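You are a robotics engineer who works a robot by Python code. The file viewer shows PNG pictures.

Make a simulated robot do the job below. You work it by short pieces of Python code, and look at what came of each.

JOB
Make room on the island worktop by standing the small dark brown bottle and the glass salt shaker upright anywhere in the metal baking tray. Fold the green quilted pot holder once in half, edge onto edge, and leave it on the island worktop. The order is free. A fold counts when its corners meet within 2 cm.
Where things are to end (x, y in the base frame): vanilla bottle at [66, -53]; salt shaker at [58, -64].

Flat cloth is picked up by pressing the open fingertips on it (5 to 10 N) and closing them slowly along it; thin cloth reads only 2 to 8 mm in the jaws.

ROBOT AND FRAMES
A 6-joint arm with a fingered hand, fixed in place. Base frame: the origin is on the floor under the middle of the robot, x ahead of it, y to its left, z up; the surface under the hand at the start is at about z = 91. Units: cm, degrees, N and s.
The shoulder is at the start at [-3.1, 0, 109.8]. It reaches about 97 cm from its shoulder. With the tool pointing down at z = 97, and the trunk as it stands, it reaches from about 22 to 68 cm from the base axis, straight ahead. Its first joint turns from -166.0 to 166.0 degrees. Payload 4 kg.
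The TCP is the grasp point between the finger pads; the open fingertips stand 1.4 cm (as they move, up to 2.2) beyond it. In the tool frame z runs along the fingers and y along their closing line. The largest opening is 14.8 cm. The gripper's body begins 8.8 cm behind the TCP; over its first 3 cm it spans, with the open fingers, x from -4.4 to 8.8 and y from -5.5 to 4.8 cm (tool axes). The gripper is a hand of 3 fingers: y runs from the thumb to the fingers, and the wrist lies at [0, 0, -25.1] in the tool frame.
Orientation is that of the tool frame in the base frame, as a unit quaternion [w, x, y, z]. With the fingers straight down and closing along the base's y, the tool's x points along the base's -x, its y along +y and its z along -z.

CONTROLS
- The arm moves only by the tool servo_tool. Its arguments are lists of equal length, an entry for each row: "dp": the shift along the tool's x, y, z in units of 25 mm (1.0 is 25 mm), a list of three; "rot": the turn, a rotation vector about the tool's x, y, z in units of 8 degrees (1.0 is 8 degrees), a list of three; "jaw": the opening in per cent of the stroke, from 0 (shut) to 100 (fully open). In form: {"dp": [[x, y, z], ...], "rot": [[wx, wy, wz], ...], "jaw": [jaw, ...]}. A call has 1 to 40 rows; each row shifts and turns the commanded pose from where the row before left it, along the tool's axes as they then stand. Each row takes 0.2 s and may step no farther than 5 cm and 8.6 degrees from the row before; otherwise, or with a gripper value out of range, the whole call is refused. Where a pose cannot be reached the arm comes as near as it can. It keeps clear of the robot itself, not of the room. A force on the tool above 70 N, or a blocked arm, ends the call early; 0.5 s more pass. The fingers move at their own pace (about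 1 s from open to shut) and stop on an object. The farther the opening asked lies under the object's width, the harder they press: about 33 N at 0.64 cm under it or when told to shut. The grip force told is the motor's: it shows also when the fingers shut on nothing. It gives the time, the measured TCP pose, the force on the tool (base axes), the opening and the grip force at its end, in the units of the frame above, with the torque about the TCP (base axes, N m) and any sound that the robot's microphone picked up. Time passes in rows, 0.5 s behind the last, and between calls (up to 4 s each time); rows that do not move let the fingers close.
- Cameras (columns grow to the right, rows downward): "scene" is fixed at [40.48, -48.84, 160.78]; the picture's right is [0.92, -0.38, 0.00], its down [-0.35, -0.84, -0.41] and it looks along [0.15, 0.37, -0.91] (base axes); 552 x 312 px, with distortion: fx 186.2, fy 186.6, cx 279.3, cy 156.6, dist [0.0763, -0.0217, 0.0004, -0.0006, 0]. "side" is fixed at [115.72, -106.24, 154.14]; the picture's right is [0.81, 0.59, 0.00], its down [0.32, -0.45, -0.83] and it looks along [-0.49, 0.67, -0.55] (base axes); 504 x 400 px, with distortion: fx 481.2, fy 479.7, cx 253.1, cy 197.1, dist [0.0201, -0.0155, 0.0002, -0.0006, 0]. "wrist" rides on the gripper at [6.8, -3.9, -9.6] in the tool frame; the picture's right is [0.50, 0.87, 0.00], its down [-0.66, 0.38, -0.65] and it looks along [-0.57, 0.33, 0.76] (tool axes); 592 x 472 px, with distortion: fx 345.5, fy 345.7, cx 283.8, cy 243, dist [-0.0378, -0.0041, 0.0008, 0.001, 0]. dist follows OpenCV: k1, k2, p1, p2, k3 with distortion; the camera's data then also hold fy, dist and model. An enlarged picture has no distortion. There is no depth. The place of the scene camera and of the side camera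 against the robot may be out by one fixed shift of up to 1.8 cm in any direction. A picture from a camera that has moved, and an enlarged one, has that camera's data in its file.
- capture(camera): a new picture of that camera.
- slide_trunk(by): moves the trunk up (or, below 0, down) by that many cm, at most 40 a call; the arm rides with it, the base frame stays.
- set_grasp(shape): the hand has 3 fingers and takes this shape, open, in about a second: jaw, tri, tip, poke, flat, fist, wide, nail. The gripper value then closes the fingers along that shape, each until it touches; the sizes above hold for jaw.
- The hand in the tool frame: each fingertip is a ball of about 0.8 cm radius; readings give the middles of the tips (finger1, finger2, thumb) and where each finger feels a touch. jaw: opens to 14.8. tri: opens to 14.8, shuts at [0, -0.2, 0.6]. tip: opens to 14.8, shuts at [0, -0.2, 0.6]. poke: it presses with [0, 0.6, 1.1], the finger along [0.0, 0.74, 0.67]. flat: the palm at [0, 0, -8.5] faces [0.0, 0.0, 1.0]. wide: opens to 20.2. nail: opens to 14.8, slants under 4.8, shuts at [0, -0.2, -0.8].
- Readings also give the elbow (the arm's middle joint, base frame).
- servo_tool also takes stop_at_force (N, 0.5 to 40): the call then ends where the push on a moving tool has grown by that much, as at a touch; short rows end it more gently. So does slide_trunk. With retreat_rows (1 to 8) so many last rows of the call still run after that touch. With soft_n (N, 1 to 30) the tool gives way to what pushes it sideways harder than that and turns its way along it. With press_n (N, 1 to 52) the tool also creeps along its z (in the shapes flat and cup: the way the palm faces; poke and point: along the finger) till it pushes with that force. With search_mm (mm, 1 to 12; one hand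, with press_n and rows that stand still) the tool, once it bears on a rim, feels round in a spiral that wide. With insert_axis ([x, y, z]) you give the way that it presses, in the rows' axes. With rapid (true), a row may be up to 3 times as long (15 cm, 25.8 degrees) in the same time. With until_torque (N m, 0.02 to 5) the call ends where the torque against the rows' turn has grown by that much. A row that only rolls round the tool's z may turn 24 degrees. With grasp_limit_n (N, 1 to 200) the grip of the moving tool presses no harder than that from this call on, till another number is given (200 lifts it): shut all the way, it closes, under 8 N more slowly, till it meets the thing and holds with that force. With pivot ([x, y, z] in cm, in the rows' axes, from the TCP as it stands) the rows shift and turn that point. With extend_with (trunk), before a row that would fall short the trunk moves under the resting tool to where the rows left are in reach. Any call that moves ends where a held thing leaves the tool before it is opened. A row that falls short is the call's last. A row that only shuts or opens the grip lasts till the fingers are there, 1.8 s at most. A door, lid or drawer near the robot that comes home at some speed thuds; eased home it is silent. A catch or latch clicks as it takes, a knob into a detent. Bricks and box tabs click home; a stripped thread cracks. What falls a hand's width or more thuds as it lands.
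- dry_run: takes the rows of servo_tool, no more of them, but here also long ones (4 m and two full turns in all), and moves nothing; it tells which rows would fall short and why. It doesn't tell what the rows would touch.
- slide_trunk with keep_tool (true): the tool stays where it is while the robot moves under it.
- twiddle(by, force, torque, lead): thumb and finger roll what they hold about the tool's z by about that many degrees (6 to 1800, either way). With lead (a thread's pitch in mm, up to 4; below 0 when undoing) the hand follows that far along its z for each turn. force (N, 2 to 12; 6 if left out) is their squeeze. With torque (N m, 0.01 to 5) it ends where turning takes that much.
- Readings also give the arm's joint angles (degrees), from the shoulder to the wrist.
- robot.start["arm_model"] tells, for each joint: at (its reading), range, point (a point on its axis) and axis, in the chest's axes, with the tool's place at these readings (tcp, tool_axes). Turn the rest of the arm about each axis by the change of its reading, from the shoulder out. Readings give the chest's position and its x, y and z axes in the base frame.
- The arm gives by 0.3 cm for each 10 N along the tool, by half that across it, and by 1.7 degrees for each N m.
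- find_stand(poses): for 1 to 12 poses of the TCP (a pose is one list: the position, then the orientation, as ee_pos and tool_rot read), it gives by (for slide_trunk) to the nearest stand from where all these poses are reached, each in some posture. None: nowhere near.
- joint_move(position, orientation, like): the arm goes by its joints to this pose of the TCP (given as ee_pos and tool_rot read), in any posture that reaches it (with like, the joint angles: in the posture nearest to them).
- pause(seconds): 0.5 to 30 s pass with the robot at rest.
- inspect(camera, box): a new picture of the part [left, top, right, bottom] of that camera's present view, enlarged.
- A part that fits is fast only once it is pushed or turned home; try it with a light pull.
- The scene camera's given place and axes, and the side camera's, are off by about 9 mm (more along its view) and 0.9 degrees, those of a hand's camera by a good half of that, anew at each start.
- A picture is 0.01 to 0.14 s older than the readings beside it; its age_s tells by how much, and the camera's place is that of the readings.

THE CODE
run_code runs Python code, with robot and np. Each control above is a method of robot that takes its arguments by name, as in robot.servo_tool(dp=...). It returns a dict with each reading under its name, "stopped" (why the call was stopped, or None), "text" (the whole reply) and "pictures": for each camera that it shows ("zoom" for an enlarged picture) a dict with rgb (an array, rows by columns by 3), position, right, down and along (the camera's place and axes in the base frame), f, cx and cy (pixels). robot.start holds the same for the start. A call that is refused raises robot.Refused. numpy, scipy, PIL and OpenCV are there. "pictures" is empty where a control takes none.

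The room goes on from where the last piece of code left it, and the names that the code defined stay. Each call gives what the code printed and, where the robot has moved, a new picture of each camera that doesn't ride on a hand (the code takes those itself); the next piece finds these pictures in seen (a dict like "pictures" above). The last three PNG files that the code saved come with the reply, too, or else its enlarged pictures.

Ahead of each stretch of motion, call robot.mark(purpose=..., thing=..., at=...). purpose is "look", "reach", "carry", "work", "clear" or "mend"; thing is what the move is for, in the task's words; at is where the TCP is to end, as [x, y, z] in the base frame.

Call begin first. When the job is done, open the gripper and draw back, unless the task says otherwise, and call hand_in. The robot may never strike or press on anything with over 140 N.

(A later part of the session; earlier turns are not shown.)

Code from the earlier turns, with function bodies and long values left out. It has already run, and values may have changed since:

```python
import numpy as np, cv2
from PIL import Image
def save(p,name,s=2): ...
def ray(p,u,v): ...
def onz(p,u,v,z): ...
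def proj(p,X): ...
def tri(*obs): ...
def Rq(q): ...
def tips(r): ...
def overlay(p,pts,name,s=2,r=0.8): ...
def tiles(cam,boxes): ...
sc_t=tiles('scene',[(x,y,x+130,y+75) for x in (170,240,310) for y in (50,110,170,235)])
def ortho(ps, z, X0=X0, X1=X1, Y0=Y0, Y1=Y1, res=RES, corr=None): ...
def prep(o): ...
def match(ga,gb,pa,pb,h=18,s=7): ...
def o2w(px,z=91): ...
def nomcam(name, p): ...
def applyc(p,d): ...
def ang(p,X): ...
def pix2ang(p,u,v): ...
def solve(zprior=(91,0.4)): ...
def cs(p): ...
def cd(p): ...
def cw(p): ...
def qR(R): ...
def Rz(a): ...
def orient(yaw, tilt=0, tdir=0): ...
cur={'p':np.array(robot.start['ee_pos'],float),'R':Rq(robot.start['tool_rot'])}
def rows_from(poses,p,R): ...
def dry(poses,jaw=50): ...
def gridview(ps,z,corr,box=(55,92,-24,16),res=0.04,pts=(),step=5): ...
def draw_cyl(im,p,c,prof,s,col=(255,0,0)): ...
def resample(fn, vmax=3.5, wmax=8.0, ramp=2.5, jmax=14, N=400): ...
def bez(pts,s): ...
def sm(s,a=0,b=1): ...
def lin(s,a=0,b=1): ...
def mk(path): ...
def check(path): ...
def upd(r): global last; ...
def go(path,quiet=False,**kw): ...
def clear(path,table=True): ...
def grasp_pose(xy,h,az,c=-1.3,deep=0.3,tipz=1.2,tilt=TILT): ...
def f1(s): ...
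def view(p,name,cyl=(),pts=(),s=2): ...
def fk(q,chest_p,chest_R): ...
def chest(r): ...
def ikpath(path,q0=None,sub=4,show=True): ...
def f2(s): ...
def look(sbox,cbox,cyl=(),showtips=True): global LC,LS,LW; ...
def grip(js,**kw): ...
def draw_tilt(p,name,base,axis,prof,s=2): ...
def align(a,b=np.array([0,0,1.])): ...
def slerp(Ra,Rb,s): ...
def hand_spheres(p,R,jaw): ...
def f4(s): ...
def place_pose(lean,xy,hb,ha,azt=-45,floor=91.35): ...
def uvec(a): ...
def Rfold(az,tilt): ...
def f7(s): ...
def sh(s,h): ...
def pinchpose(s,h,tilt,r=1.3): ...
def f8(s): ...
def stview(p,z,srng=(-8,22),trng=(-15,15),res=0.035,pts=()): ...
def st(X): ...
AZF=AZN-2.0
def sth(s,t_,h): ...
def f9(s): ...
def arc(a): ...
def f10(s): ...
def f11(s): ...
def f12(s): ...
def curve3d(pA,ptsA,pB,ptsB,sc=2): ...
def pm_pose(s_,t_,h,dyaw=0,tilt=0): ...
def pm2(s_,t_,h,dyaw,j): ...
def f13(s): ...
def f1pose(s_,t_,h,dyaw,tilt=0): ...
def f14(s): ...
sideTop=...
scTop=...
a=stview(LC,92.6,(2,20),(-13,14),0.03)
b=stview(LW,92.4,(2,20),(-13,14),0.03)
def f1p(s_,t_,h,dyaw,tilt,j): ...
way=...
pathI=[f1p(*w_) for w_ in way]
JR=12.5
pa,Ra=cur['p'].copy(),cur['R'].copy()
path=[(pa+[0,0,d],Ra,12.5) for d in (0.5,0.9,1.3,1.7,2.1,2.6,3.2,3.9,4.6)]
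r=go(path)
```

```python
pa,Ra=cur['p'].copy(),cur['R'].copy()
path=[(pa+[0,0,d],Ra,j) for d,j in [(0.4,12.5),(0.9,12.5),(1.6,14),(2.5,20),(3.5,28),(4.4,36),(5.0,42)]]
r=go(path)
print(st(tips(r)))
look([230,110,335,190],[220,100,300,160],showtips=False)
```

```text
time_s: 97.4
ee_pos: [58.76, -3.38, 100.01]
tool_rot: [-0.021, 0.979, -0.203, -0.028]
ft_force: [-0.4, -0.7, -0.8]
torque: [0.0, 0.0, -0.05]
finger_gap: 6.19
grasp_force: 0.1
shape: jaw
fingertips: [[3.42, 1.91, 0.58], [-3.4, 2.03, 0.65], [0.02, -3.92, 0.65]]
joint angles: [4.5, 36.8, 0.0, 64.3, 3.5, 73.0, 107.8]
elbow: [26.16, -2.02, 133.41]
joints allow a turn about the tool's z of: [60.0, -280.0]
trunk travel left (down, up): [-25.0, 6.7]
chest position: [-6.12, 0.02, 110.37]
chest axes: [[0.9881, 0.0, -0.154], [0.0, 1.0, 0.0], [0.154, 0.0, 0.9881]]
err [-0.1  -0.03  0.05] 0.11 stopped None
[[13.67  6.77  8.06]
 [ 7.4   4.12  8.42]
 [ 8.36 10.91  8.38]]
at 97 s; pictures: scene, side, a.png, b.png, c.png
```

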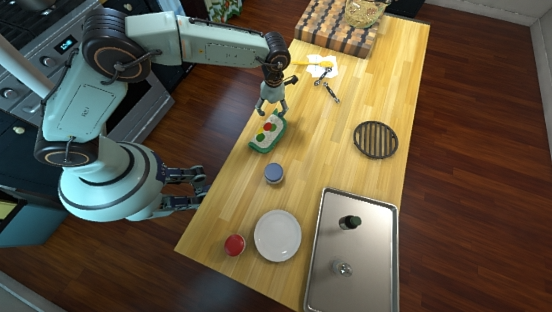

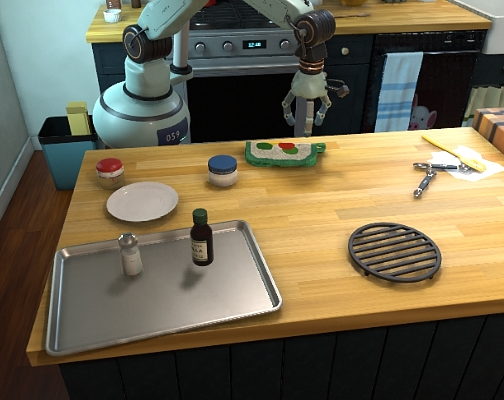

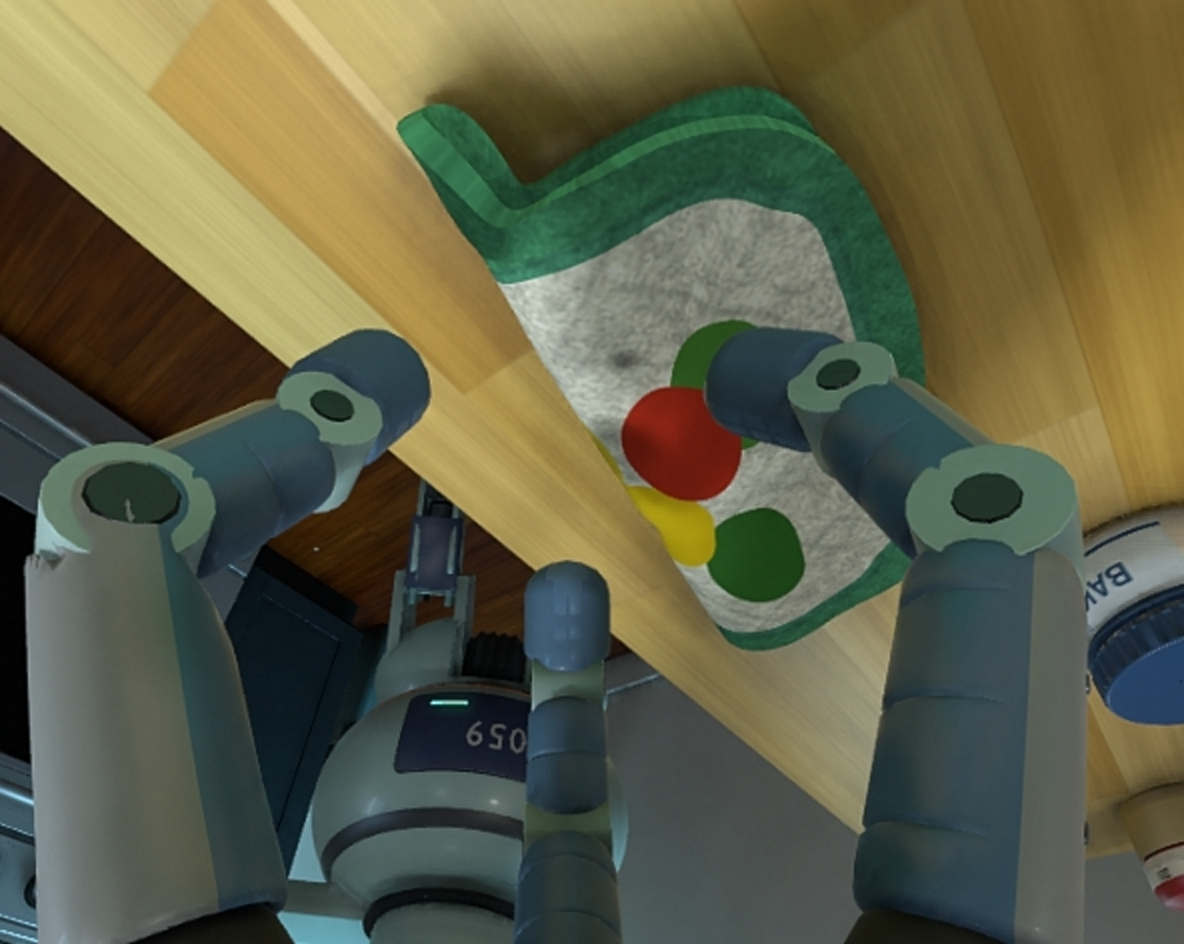

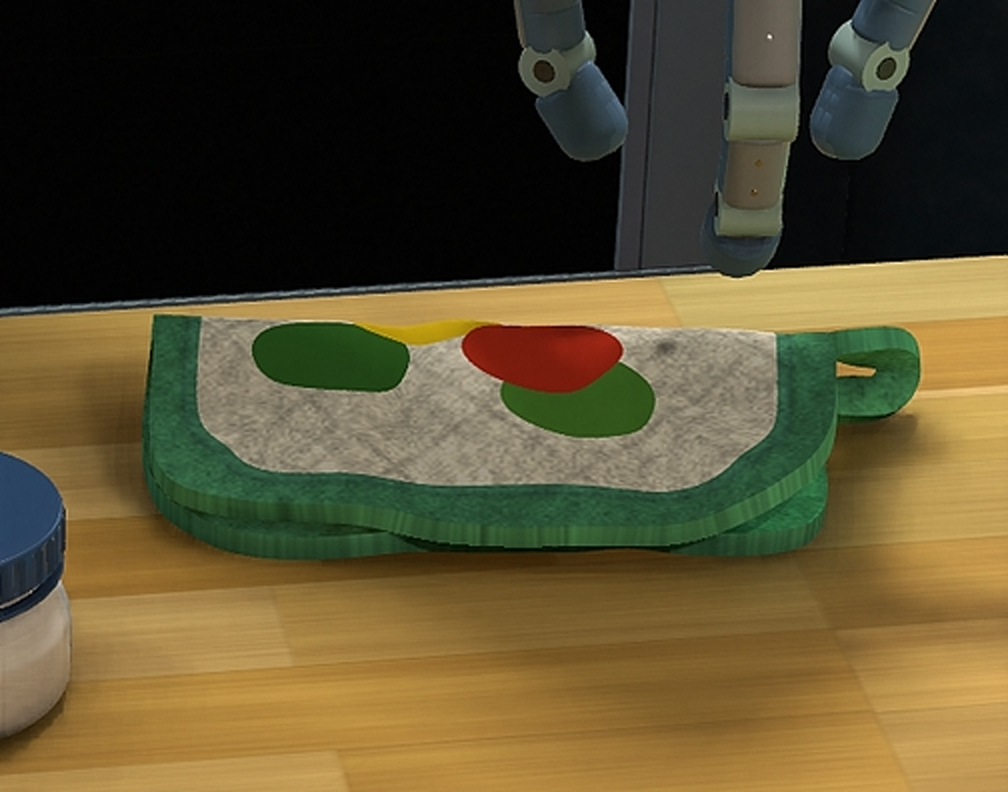

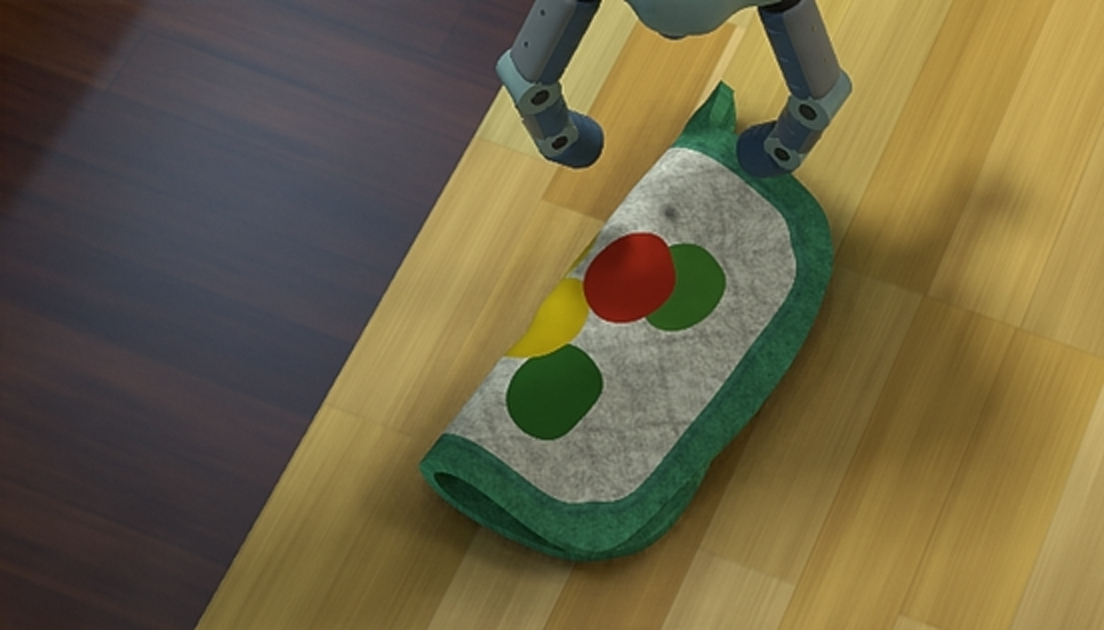

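```python
sideTop=[(150,460),(165,481),(200,495),(260,503),(350,509),(450,525),(550,529),(650,528),(700,517),(750,497),(790,474),(815,452),(832,425)]
scTop=[(440,471),(480,490),(530,528),(575,550),(605,551),(630,535),(690,475),(755,410),(800,345),(828,285),(832,240),(818,205),(795,175)]
_=curve3d(LS,sideTop,LC,scTop)
sideBot=[(158,496),(185,514),(220,529),(280,537),(340,535),(720,532),(770,532),(805,524),(823,505),(828,485)]
print('base');print(np.array([st(onz(LS,a/2,b/2,91.95)) for a,b in sideBot]))
wTop=[(545,203),(600,175),(660,148),(720,132),(770,128),(810,140),(845,170),(880,225),(910,290)]
print('wrist');_=curve3d(LS,sideTop[7:],LW,wTop)
ZL=cd(robot.inspect(camera='side',box=[288,134,333,174])['pictures']['zoom'])
ZR=cd(robot.inspect(camera='side',box=[235,134,280,174])['pictures']['zoom'])
view(ZL,'a.png');view(ZR,'b.png')
a=stview(LC,92.6,(2,20),(-13,14),0.03);b=stview(LW,92.0,(2,20),(-13,14),0.03);Image.fromarray(np.vstack([a,b])).save('c.png')
```

```text
(150, 460) []
(165, 481) [[11.29, -8.48, 0.39], [12.88, -8.71, 1.29]]
(200, 495) [[14.07, -7.92, 1.46]]
(260, 503) [[14.69, -6.37, 1.43]]
(350, 509) [[15.42, -4.09, 1.46]]
(450, 525) [[16.3, -1.49, 1.27]]
(550, 529) [[16.93, 1.1, 1.3]]
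(650, 528) [[17.23, 3.79, 1.31]]
(700, 517) [[17.36, 5.12, 1.63]]
(750, 497) [[17.1, 6.52, 1.98]]
(790, 474) [[16.67, 7.72, 2.37]]
(815, 452) [[15.85, 8.6, 2.52]]
(832, 425) [[14.81, 9.33, 2.74]]
base
[[12.9  -8.9   0.85]
 [13.98 -8.31  0.85]
 [14.91 -7.49  0.85]
 [15.56 -5.95  0.85]
 [15.67 -4.33  0.85]
 [16.89  5.85  0.85]
 [17.07  7.19  0.85]
 [16.78  8.24  0.85]
 [15.83  8.98  0.85]
 [14.77  9.4   0.85]]
wrist
(650, 528) [[16.86, 3.93, 1.09]]
(700, 517) [[16.8, 5.3, 1.3]]
(750, 497) [[16.57, 6.71, 1.68]]
(790, 474) [[12.7, 8.91, 0.08], [16.01, 7.92, 1.99]]
(815, 452) []
(832, 425) []
at 97 s; pictures: a.png, b.png, c.png
```

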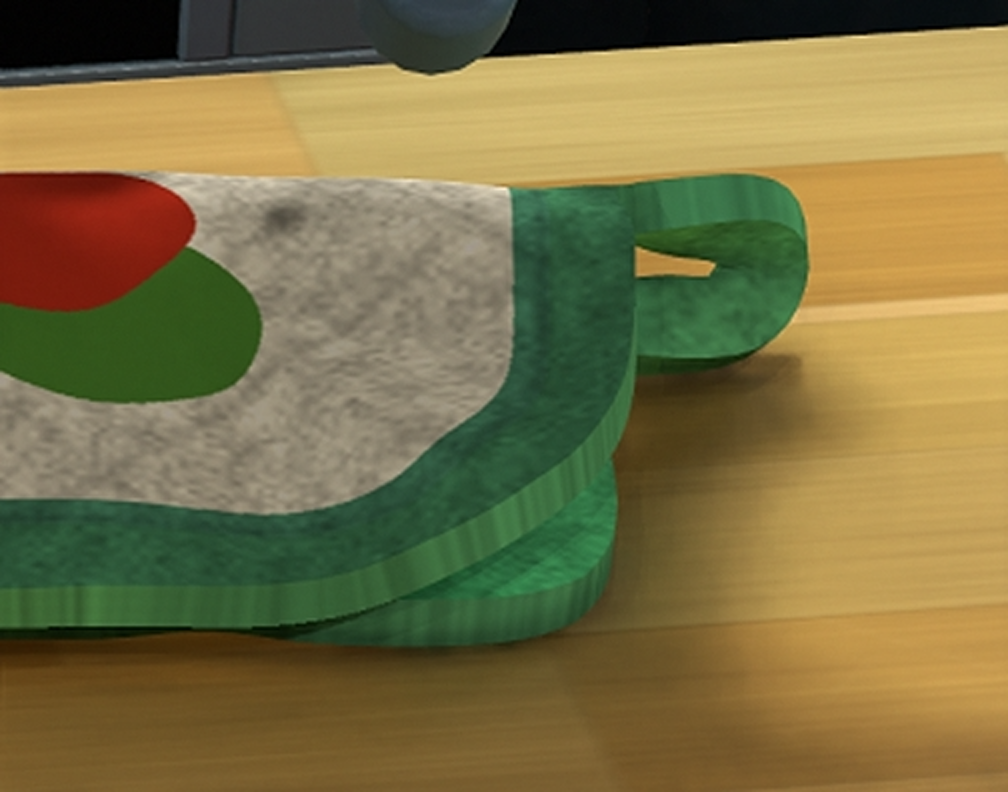

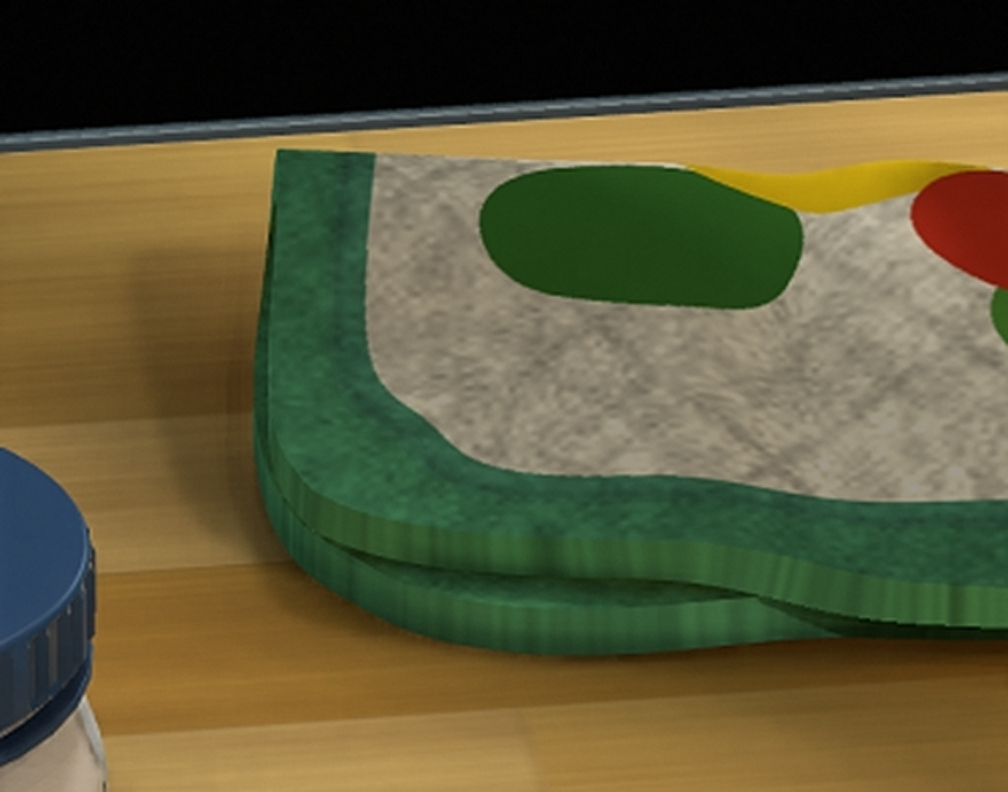

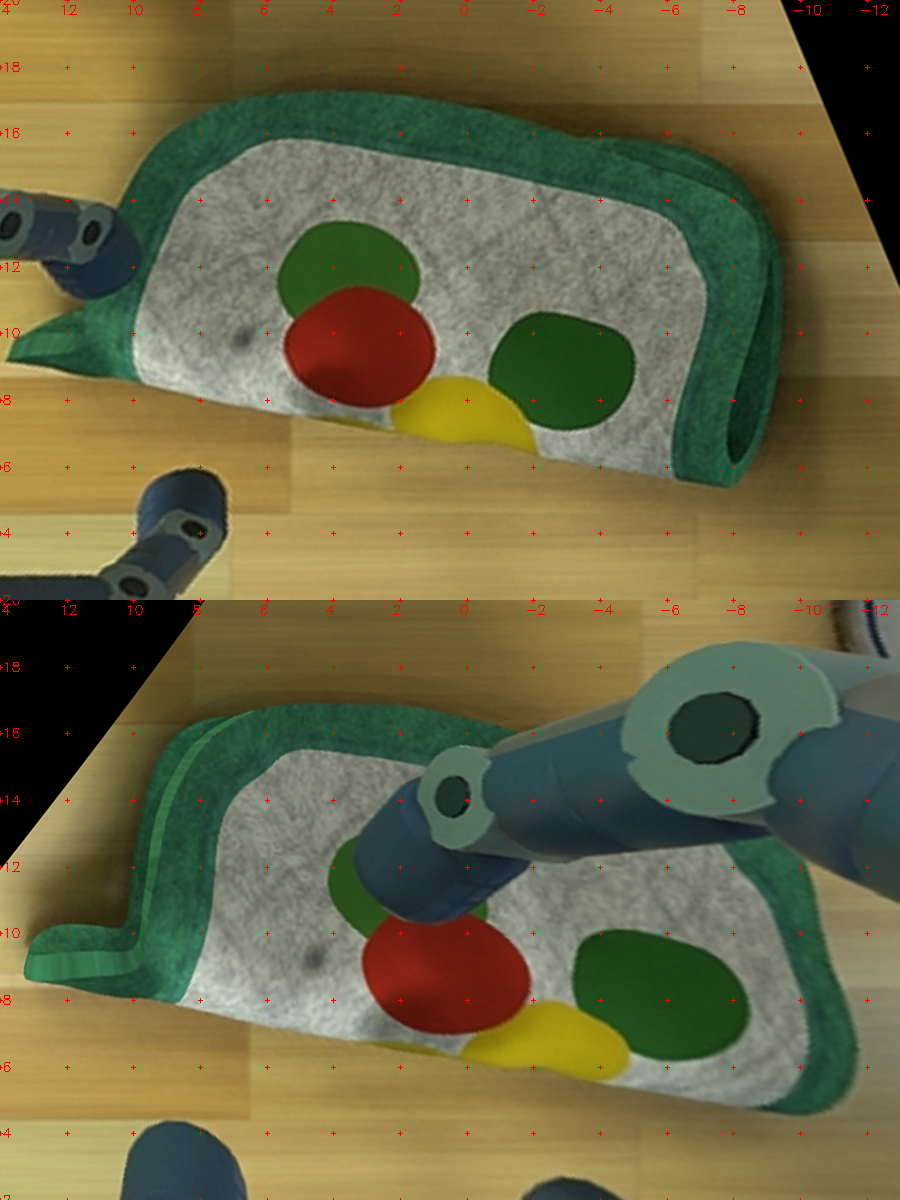

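```python
ZW=cw(robot.inspect(camera='wrist',box=[290,25,450,153])['pictures']['zoom'])
ZC=cs(robot.inspect(camera='scene',box=[266,105,298,129])['pictures']['zoom'])
ZL=cd(robot.inspect(camera='side',box=[298,146,328,170])['pictures']['zoom'])
def bright(p,g=1.6):
    q=dict(p);q['rgb']=np.clip(255*(p['rgb']/255.)**0.8*g*0.8,0,255).astype(np.uint8);return q
view(bright(ZW),'a.png');view(bright(ZC),'b.png');view(bright(ZL),'c.png')
# wrist pose check against the wood pattern seen from the scene camera
ow=ortho([LW],91.1,50,75,-12,16,0.05);osn=ortho(sc_t,91.1,50,75,-12,16,0.05,cs)
gw,gs=prep(ow),prep(osn)
for X in [(64.9,5.4),(62.2,8.3),(57.1,-2.4)]:
    pa_=(int((16-X[1])/0.05),int((75-X[0])/0.05));m=match(gs,gw,pa_,pa_,h=28,s=20);print(X,(pa_[1]-m[0][1])*0.05,(pa_[0]-m[0][0])*0.05,m[1])
```

```text
(64.9, 5.4) 0.9 -0.15000000000000002 0.21
(62.2, 8.3) -0.30000000000000004 0.0 0.92
(57.1, -2.4) -0.8 0.7000000000000001 0.49
at 97 s; pictures: a.png, b.png, c.png
```

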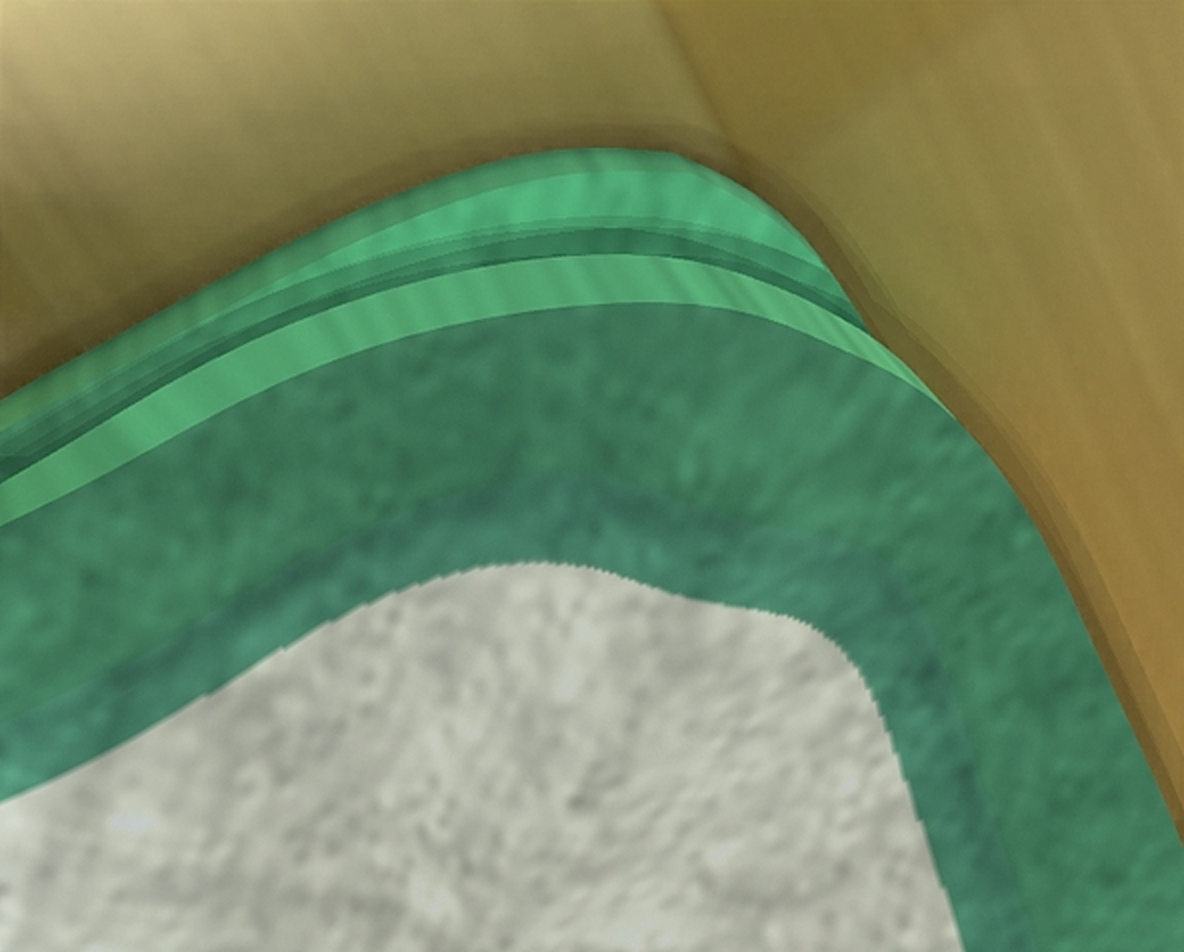

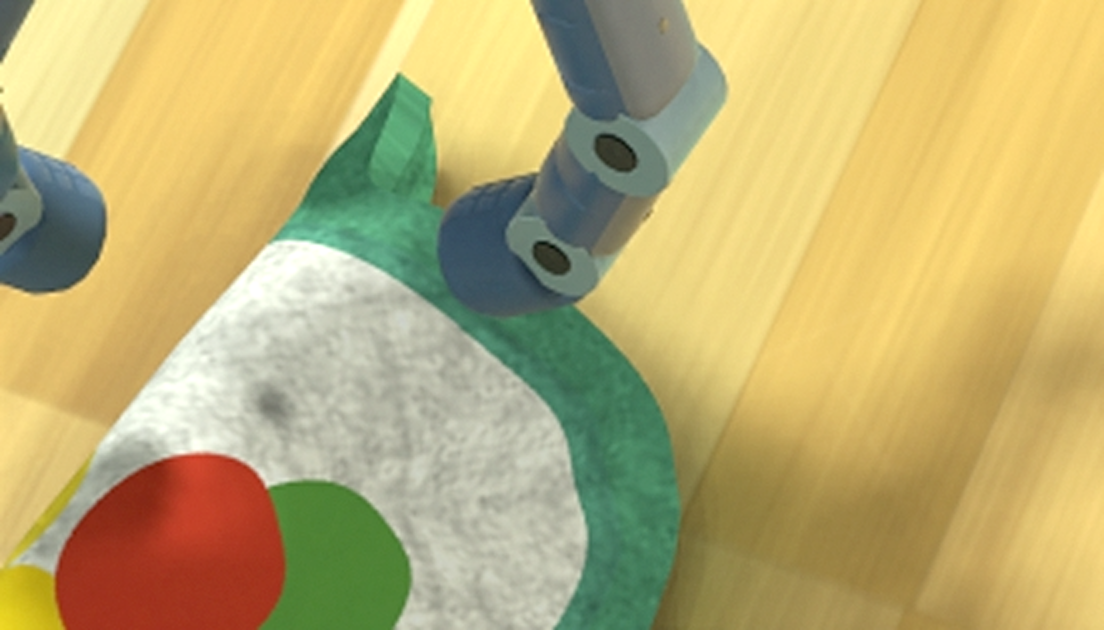

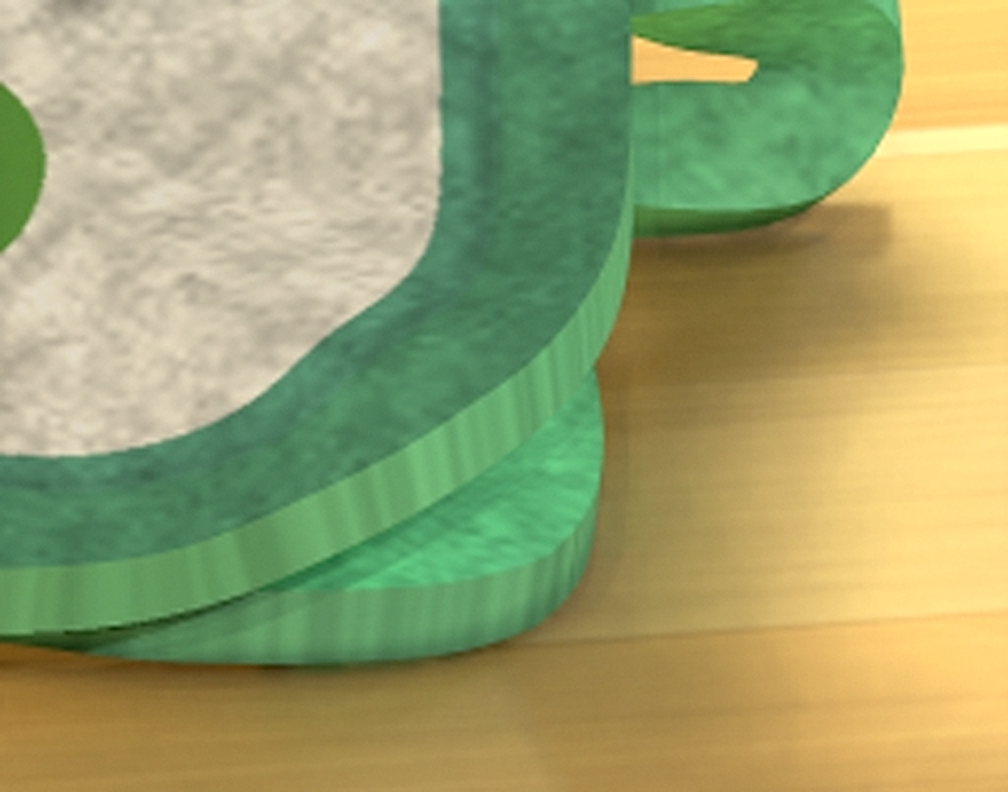

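```python
s_up_top=[(150,556),(250,521),(350,476),(430,433),(500,385),(560,335),(600,275),(622,215)]
s_up_bot=[(250,592),(350,548),(430,505),(500,463),(560,412),(600,355)]
s_lo_top=[(300,590),(400,589),(470,581),(530,564),(570,537),(595,495),(604,440)]
w_up_top=[(0,524),(150,440),(300,372),(450,325),(560,308),(660,302),(740,312),(820,340),(900,383),(960,425),(1030,515),(1090,635),(1150,770)]
w_up_bot=[(0,484),(150,392),(300,322),(450,274),(560,256),(640,254),(720,265),(800,295),(870,335),(930,392)]
w_lo_top=[(0,432),(150,342),(300,265),(450,205),(560,176),(640,169),(700,170),(750,192),(800,235),(840,290),(868,330)]
c_up_top=[(575,305),(610,338),(645,385),(668,440),(681,500),(678,560),(660,625)]
print('upper top, wrist+side');A=curve3d(ZL,s_up_top,ZW,w_up_top)
print('upper top, scene+side');A2=curve3d(ZL,s_up_top,ZC,c_up_top)
print('upper bottom');B=curve3d(ZL,s_up_bot,ZW,w_up_bot)
print('lower top');Cc=curve3d(ZL,s_lo_top,ZW,w_lo_top)
```

```text
upper top, wrist+side
(150, 556) [[16.9, 4.93, 1.23]]
(250, 521) [[16.84, 5.79, 1.46]]
(350, 476) [[16.64, 6.67, 1.71]]
(430, 433) [[16.29, 7.42, 1.87]]
(500, 385) [[13.04, 8.96, 0.43], [15.78, 8.14, 1.99]]
(560, 335) []
(600, 275) []
(622, 215) []
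upper top, scene+side
(150, 556) []
(250, 521) [[17.43, 5.62, 1.82]]
(350, 476) [[17.23, 6.49, 2.06]]
(430, 433) [[16.95, 7.24, 2.26]]
(500, 385) [[16.46, 7.94, 2.39]]
(560, 335) [[15.91, 8.59, 2.51]]
(600, 275) [[15.21, 9.11, 2.67]]
(622, 215) [[14.46, 9.47, 2.81]]
upper bottom
(250, 592) []
(350, 548) [[16.62, 6.72, 1.01]]
(430, 505) [[16.33, 7.47, 1.21]]
(500, 463) [[15.81, 8.19, 1.27]]
(560, 412) []
(600, 355) []
lower top
(300, 590) []
(400, 589) [[16.5, 7.21, 0.51]]
(470, 581) [[16.38, 7.85, 0.47]]
(530, 564) [[15.76, 8.55, 0.23]]
(570, 537) []
(595, 495) []
(604, 440) []
at 97 s; pictures: none, as the robot has not moved
```

```python
pa,Ra=cur['p'].copy(),cur['R'].copy()
pb=np.array([50,3,111.])
path=resample(lambda s:(bez([pa,pa+[-1,1,6],pb],s),Ra,42+58*lin(s,0,0.7)),vmax=3,ramp=2)
robot.mark(purpose='clear',thing='green quilted pot holder',at=pb.tolist())
r=go(path)
Z2=cd(robot.inspect(camera='side',box=[298,146,328,170])['pictures']['zoom'])
shift=cv2.phaseCorrelate(np.float32(ZL['rgb'][100:350,:320,0]),np.float32(Z2['rgb'][100:350,:320,0]));print('corner picture shift px',shift)
A1=cd(robot.inspect(camera='side',box=[95,130,335,290])['pictures']['zoom'])
A2=cs(robot.inspect(camera='scene',box=[290,200,400,290])['pictures']['zoom'])
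A3=cd(robot.inspect(camera='side',box=[230,115,335,190])['pictures']['zoom'])
view(A1,'a.png',[(np.array([66,-53]),[(91.6,2.05),(103,1.33)]),(np.array([58,-64]),[(91.5,1.95),(100,0.6)])])
view(A2,'b.png',[(np.array([66,-53]),[(91.6,2.05),(103,1.33)]),(np.array([58,-64]),[(91.5,1.95),(100,0.6)])])
view(A3,'c.png')
```

```text
time_s: 99.4
ee_pos: [50.04, 3.11, 110.97]
tool_rot: [-0.02, 0.979, -0.202, -0.027]
ft_force: [-0.1, 0.1, 0.3]
torque: [-0.04, -0.02, -0.01]
finger_gap: 14.76
grasp_force: 0.1
shape: jaw
fingertips: [[7.04, 4.14, 0.65], [-7.07, 4.11, 0.47], [0.03, -8.22, 0.6]]
joint angles: [-2.1, 17.4, 0.0, 79.6, 2.7, 76.8, 114.6]
elbow: [16.85, 0.87, 141.99]
joints allow a turn about the tool's z of: [50.0, -280.0]
trunk travel left (down, up): [-25.0, 6.7]
chest position: [-6.11, 0.03, 110.37]
chest axes: [[0.9881, 0.0, -0.1541], [0.0, 1.0, -0.0001], [0.1541, 0.0001, 0.9881]]
err [ 0.04  0.11 -0.03] 0.2 stopped None
corner picture shift px ((0.01875255054687841, -0.01479829762310203), 0.9319494606018066)
at 99 s; pictures: scene, side, a.png, b.png, c.png
```

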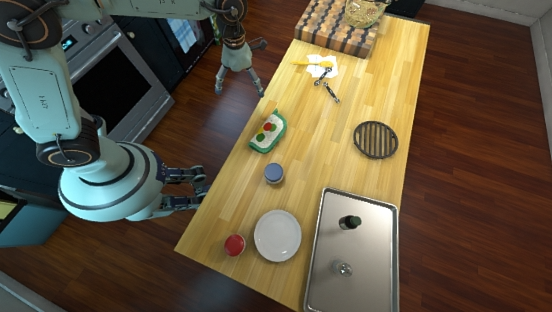

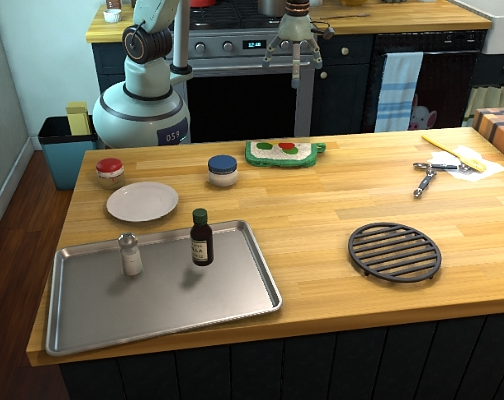

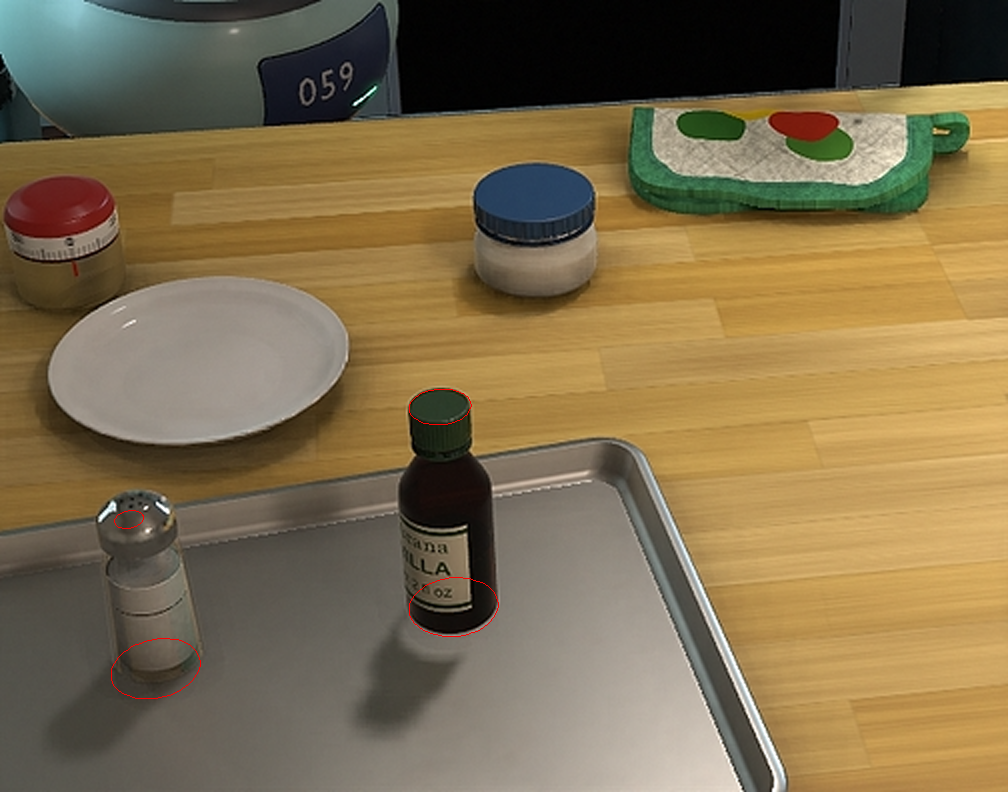

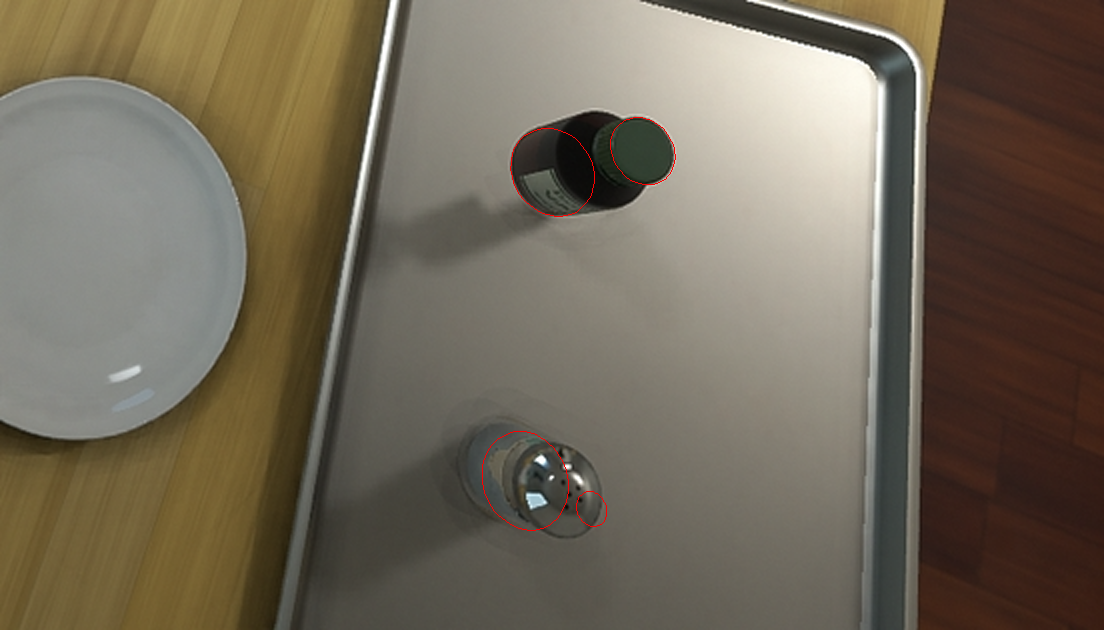

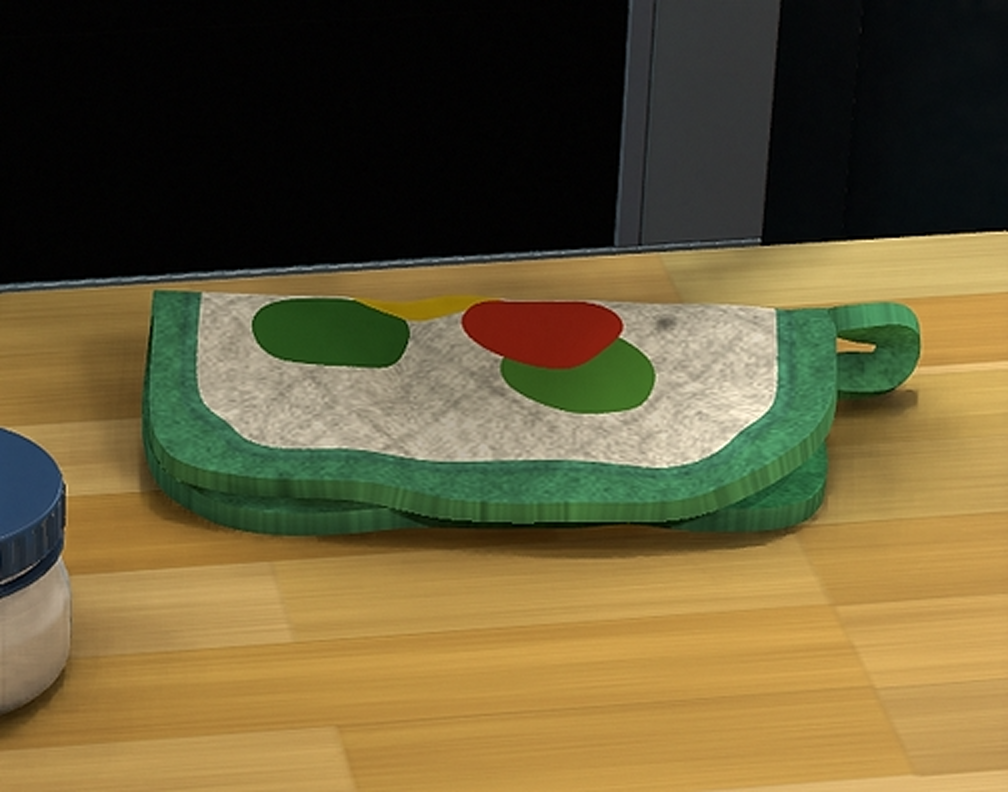

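Request:
hand_in()

```text
Handed in.
```

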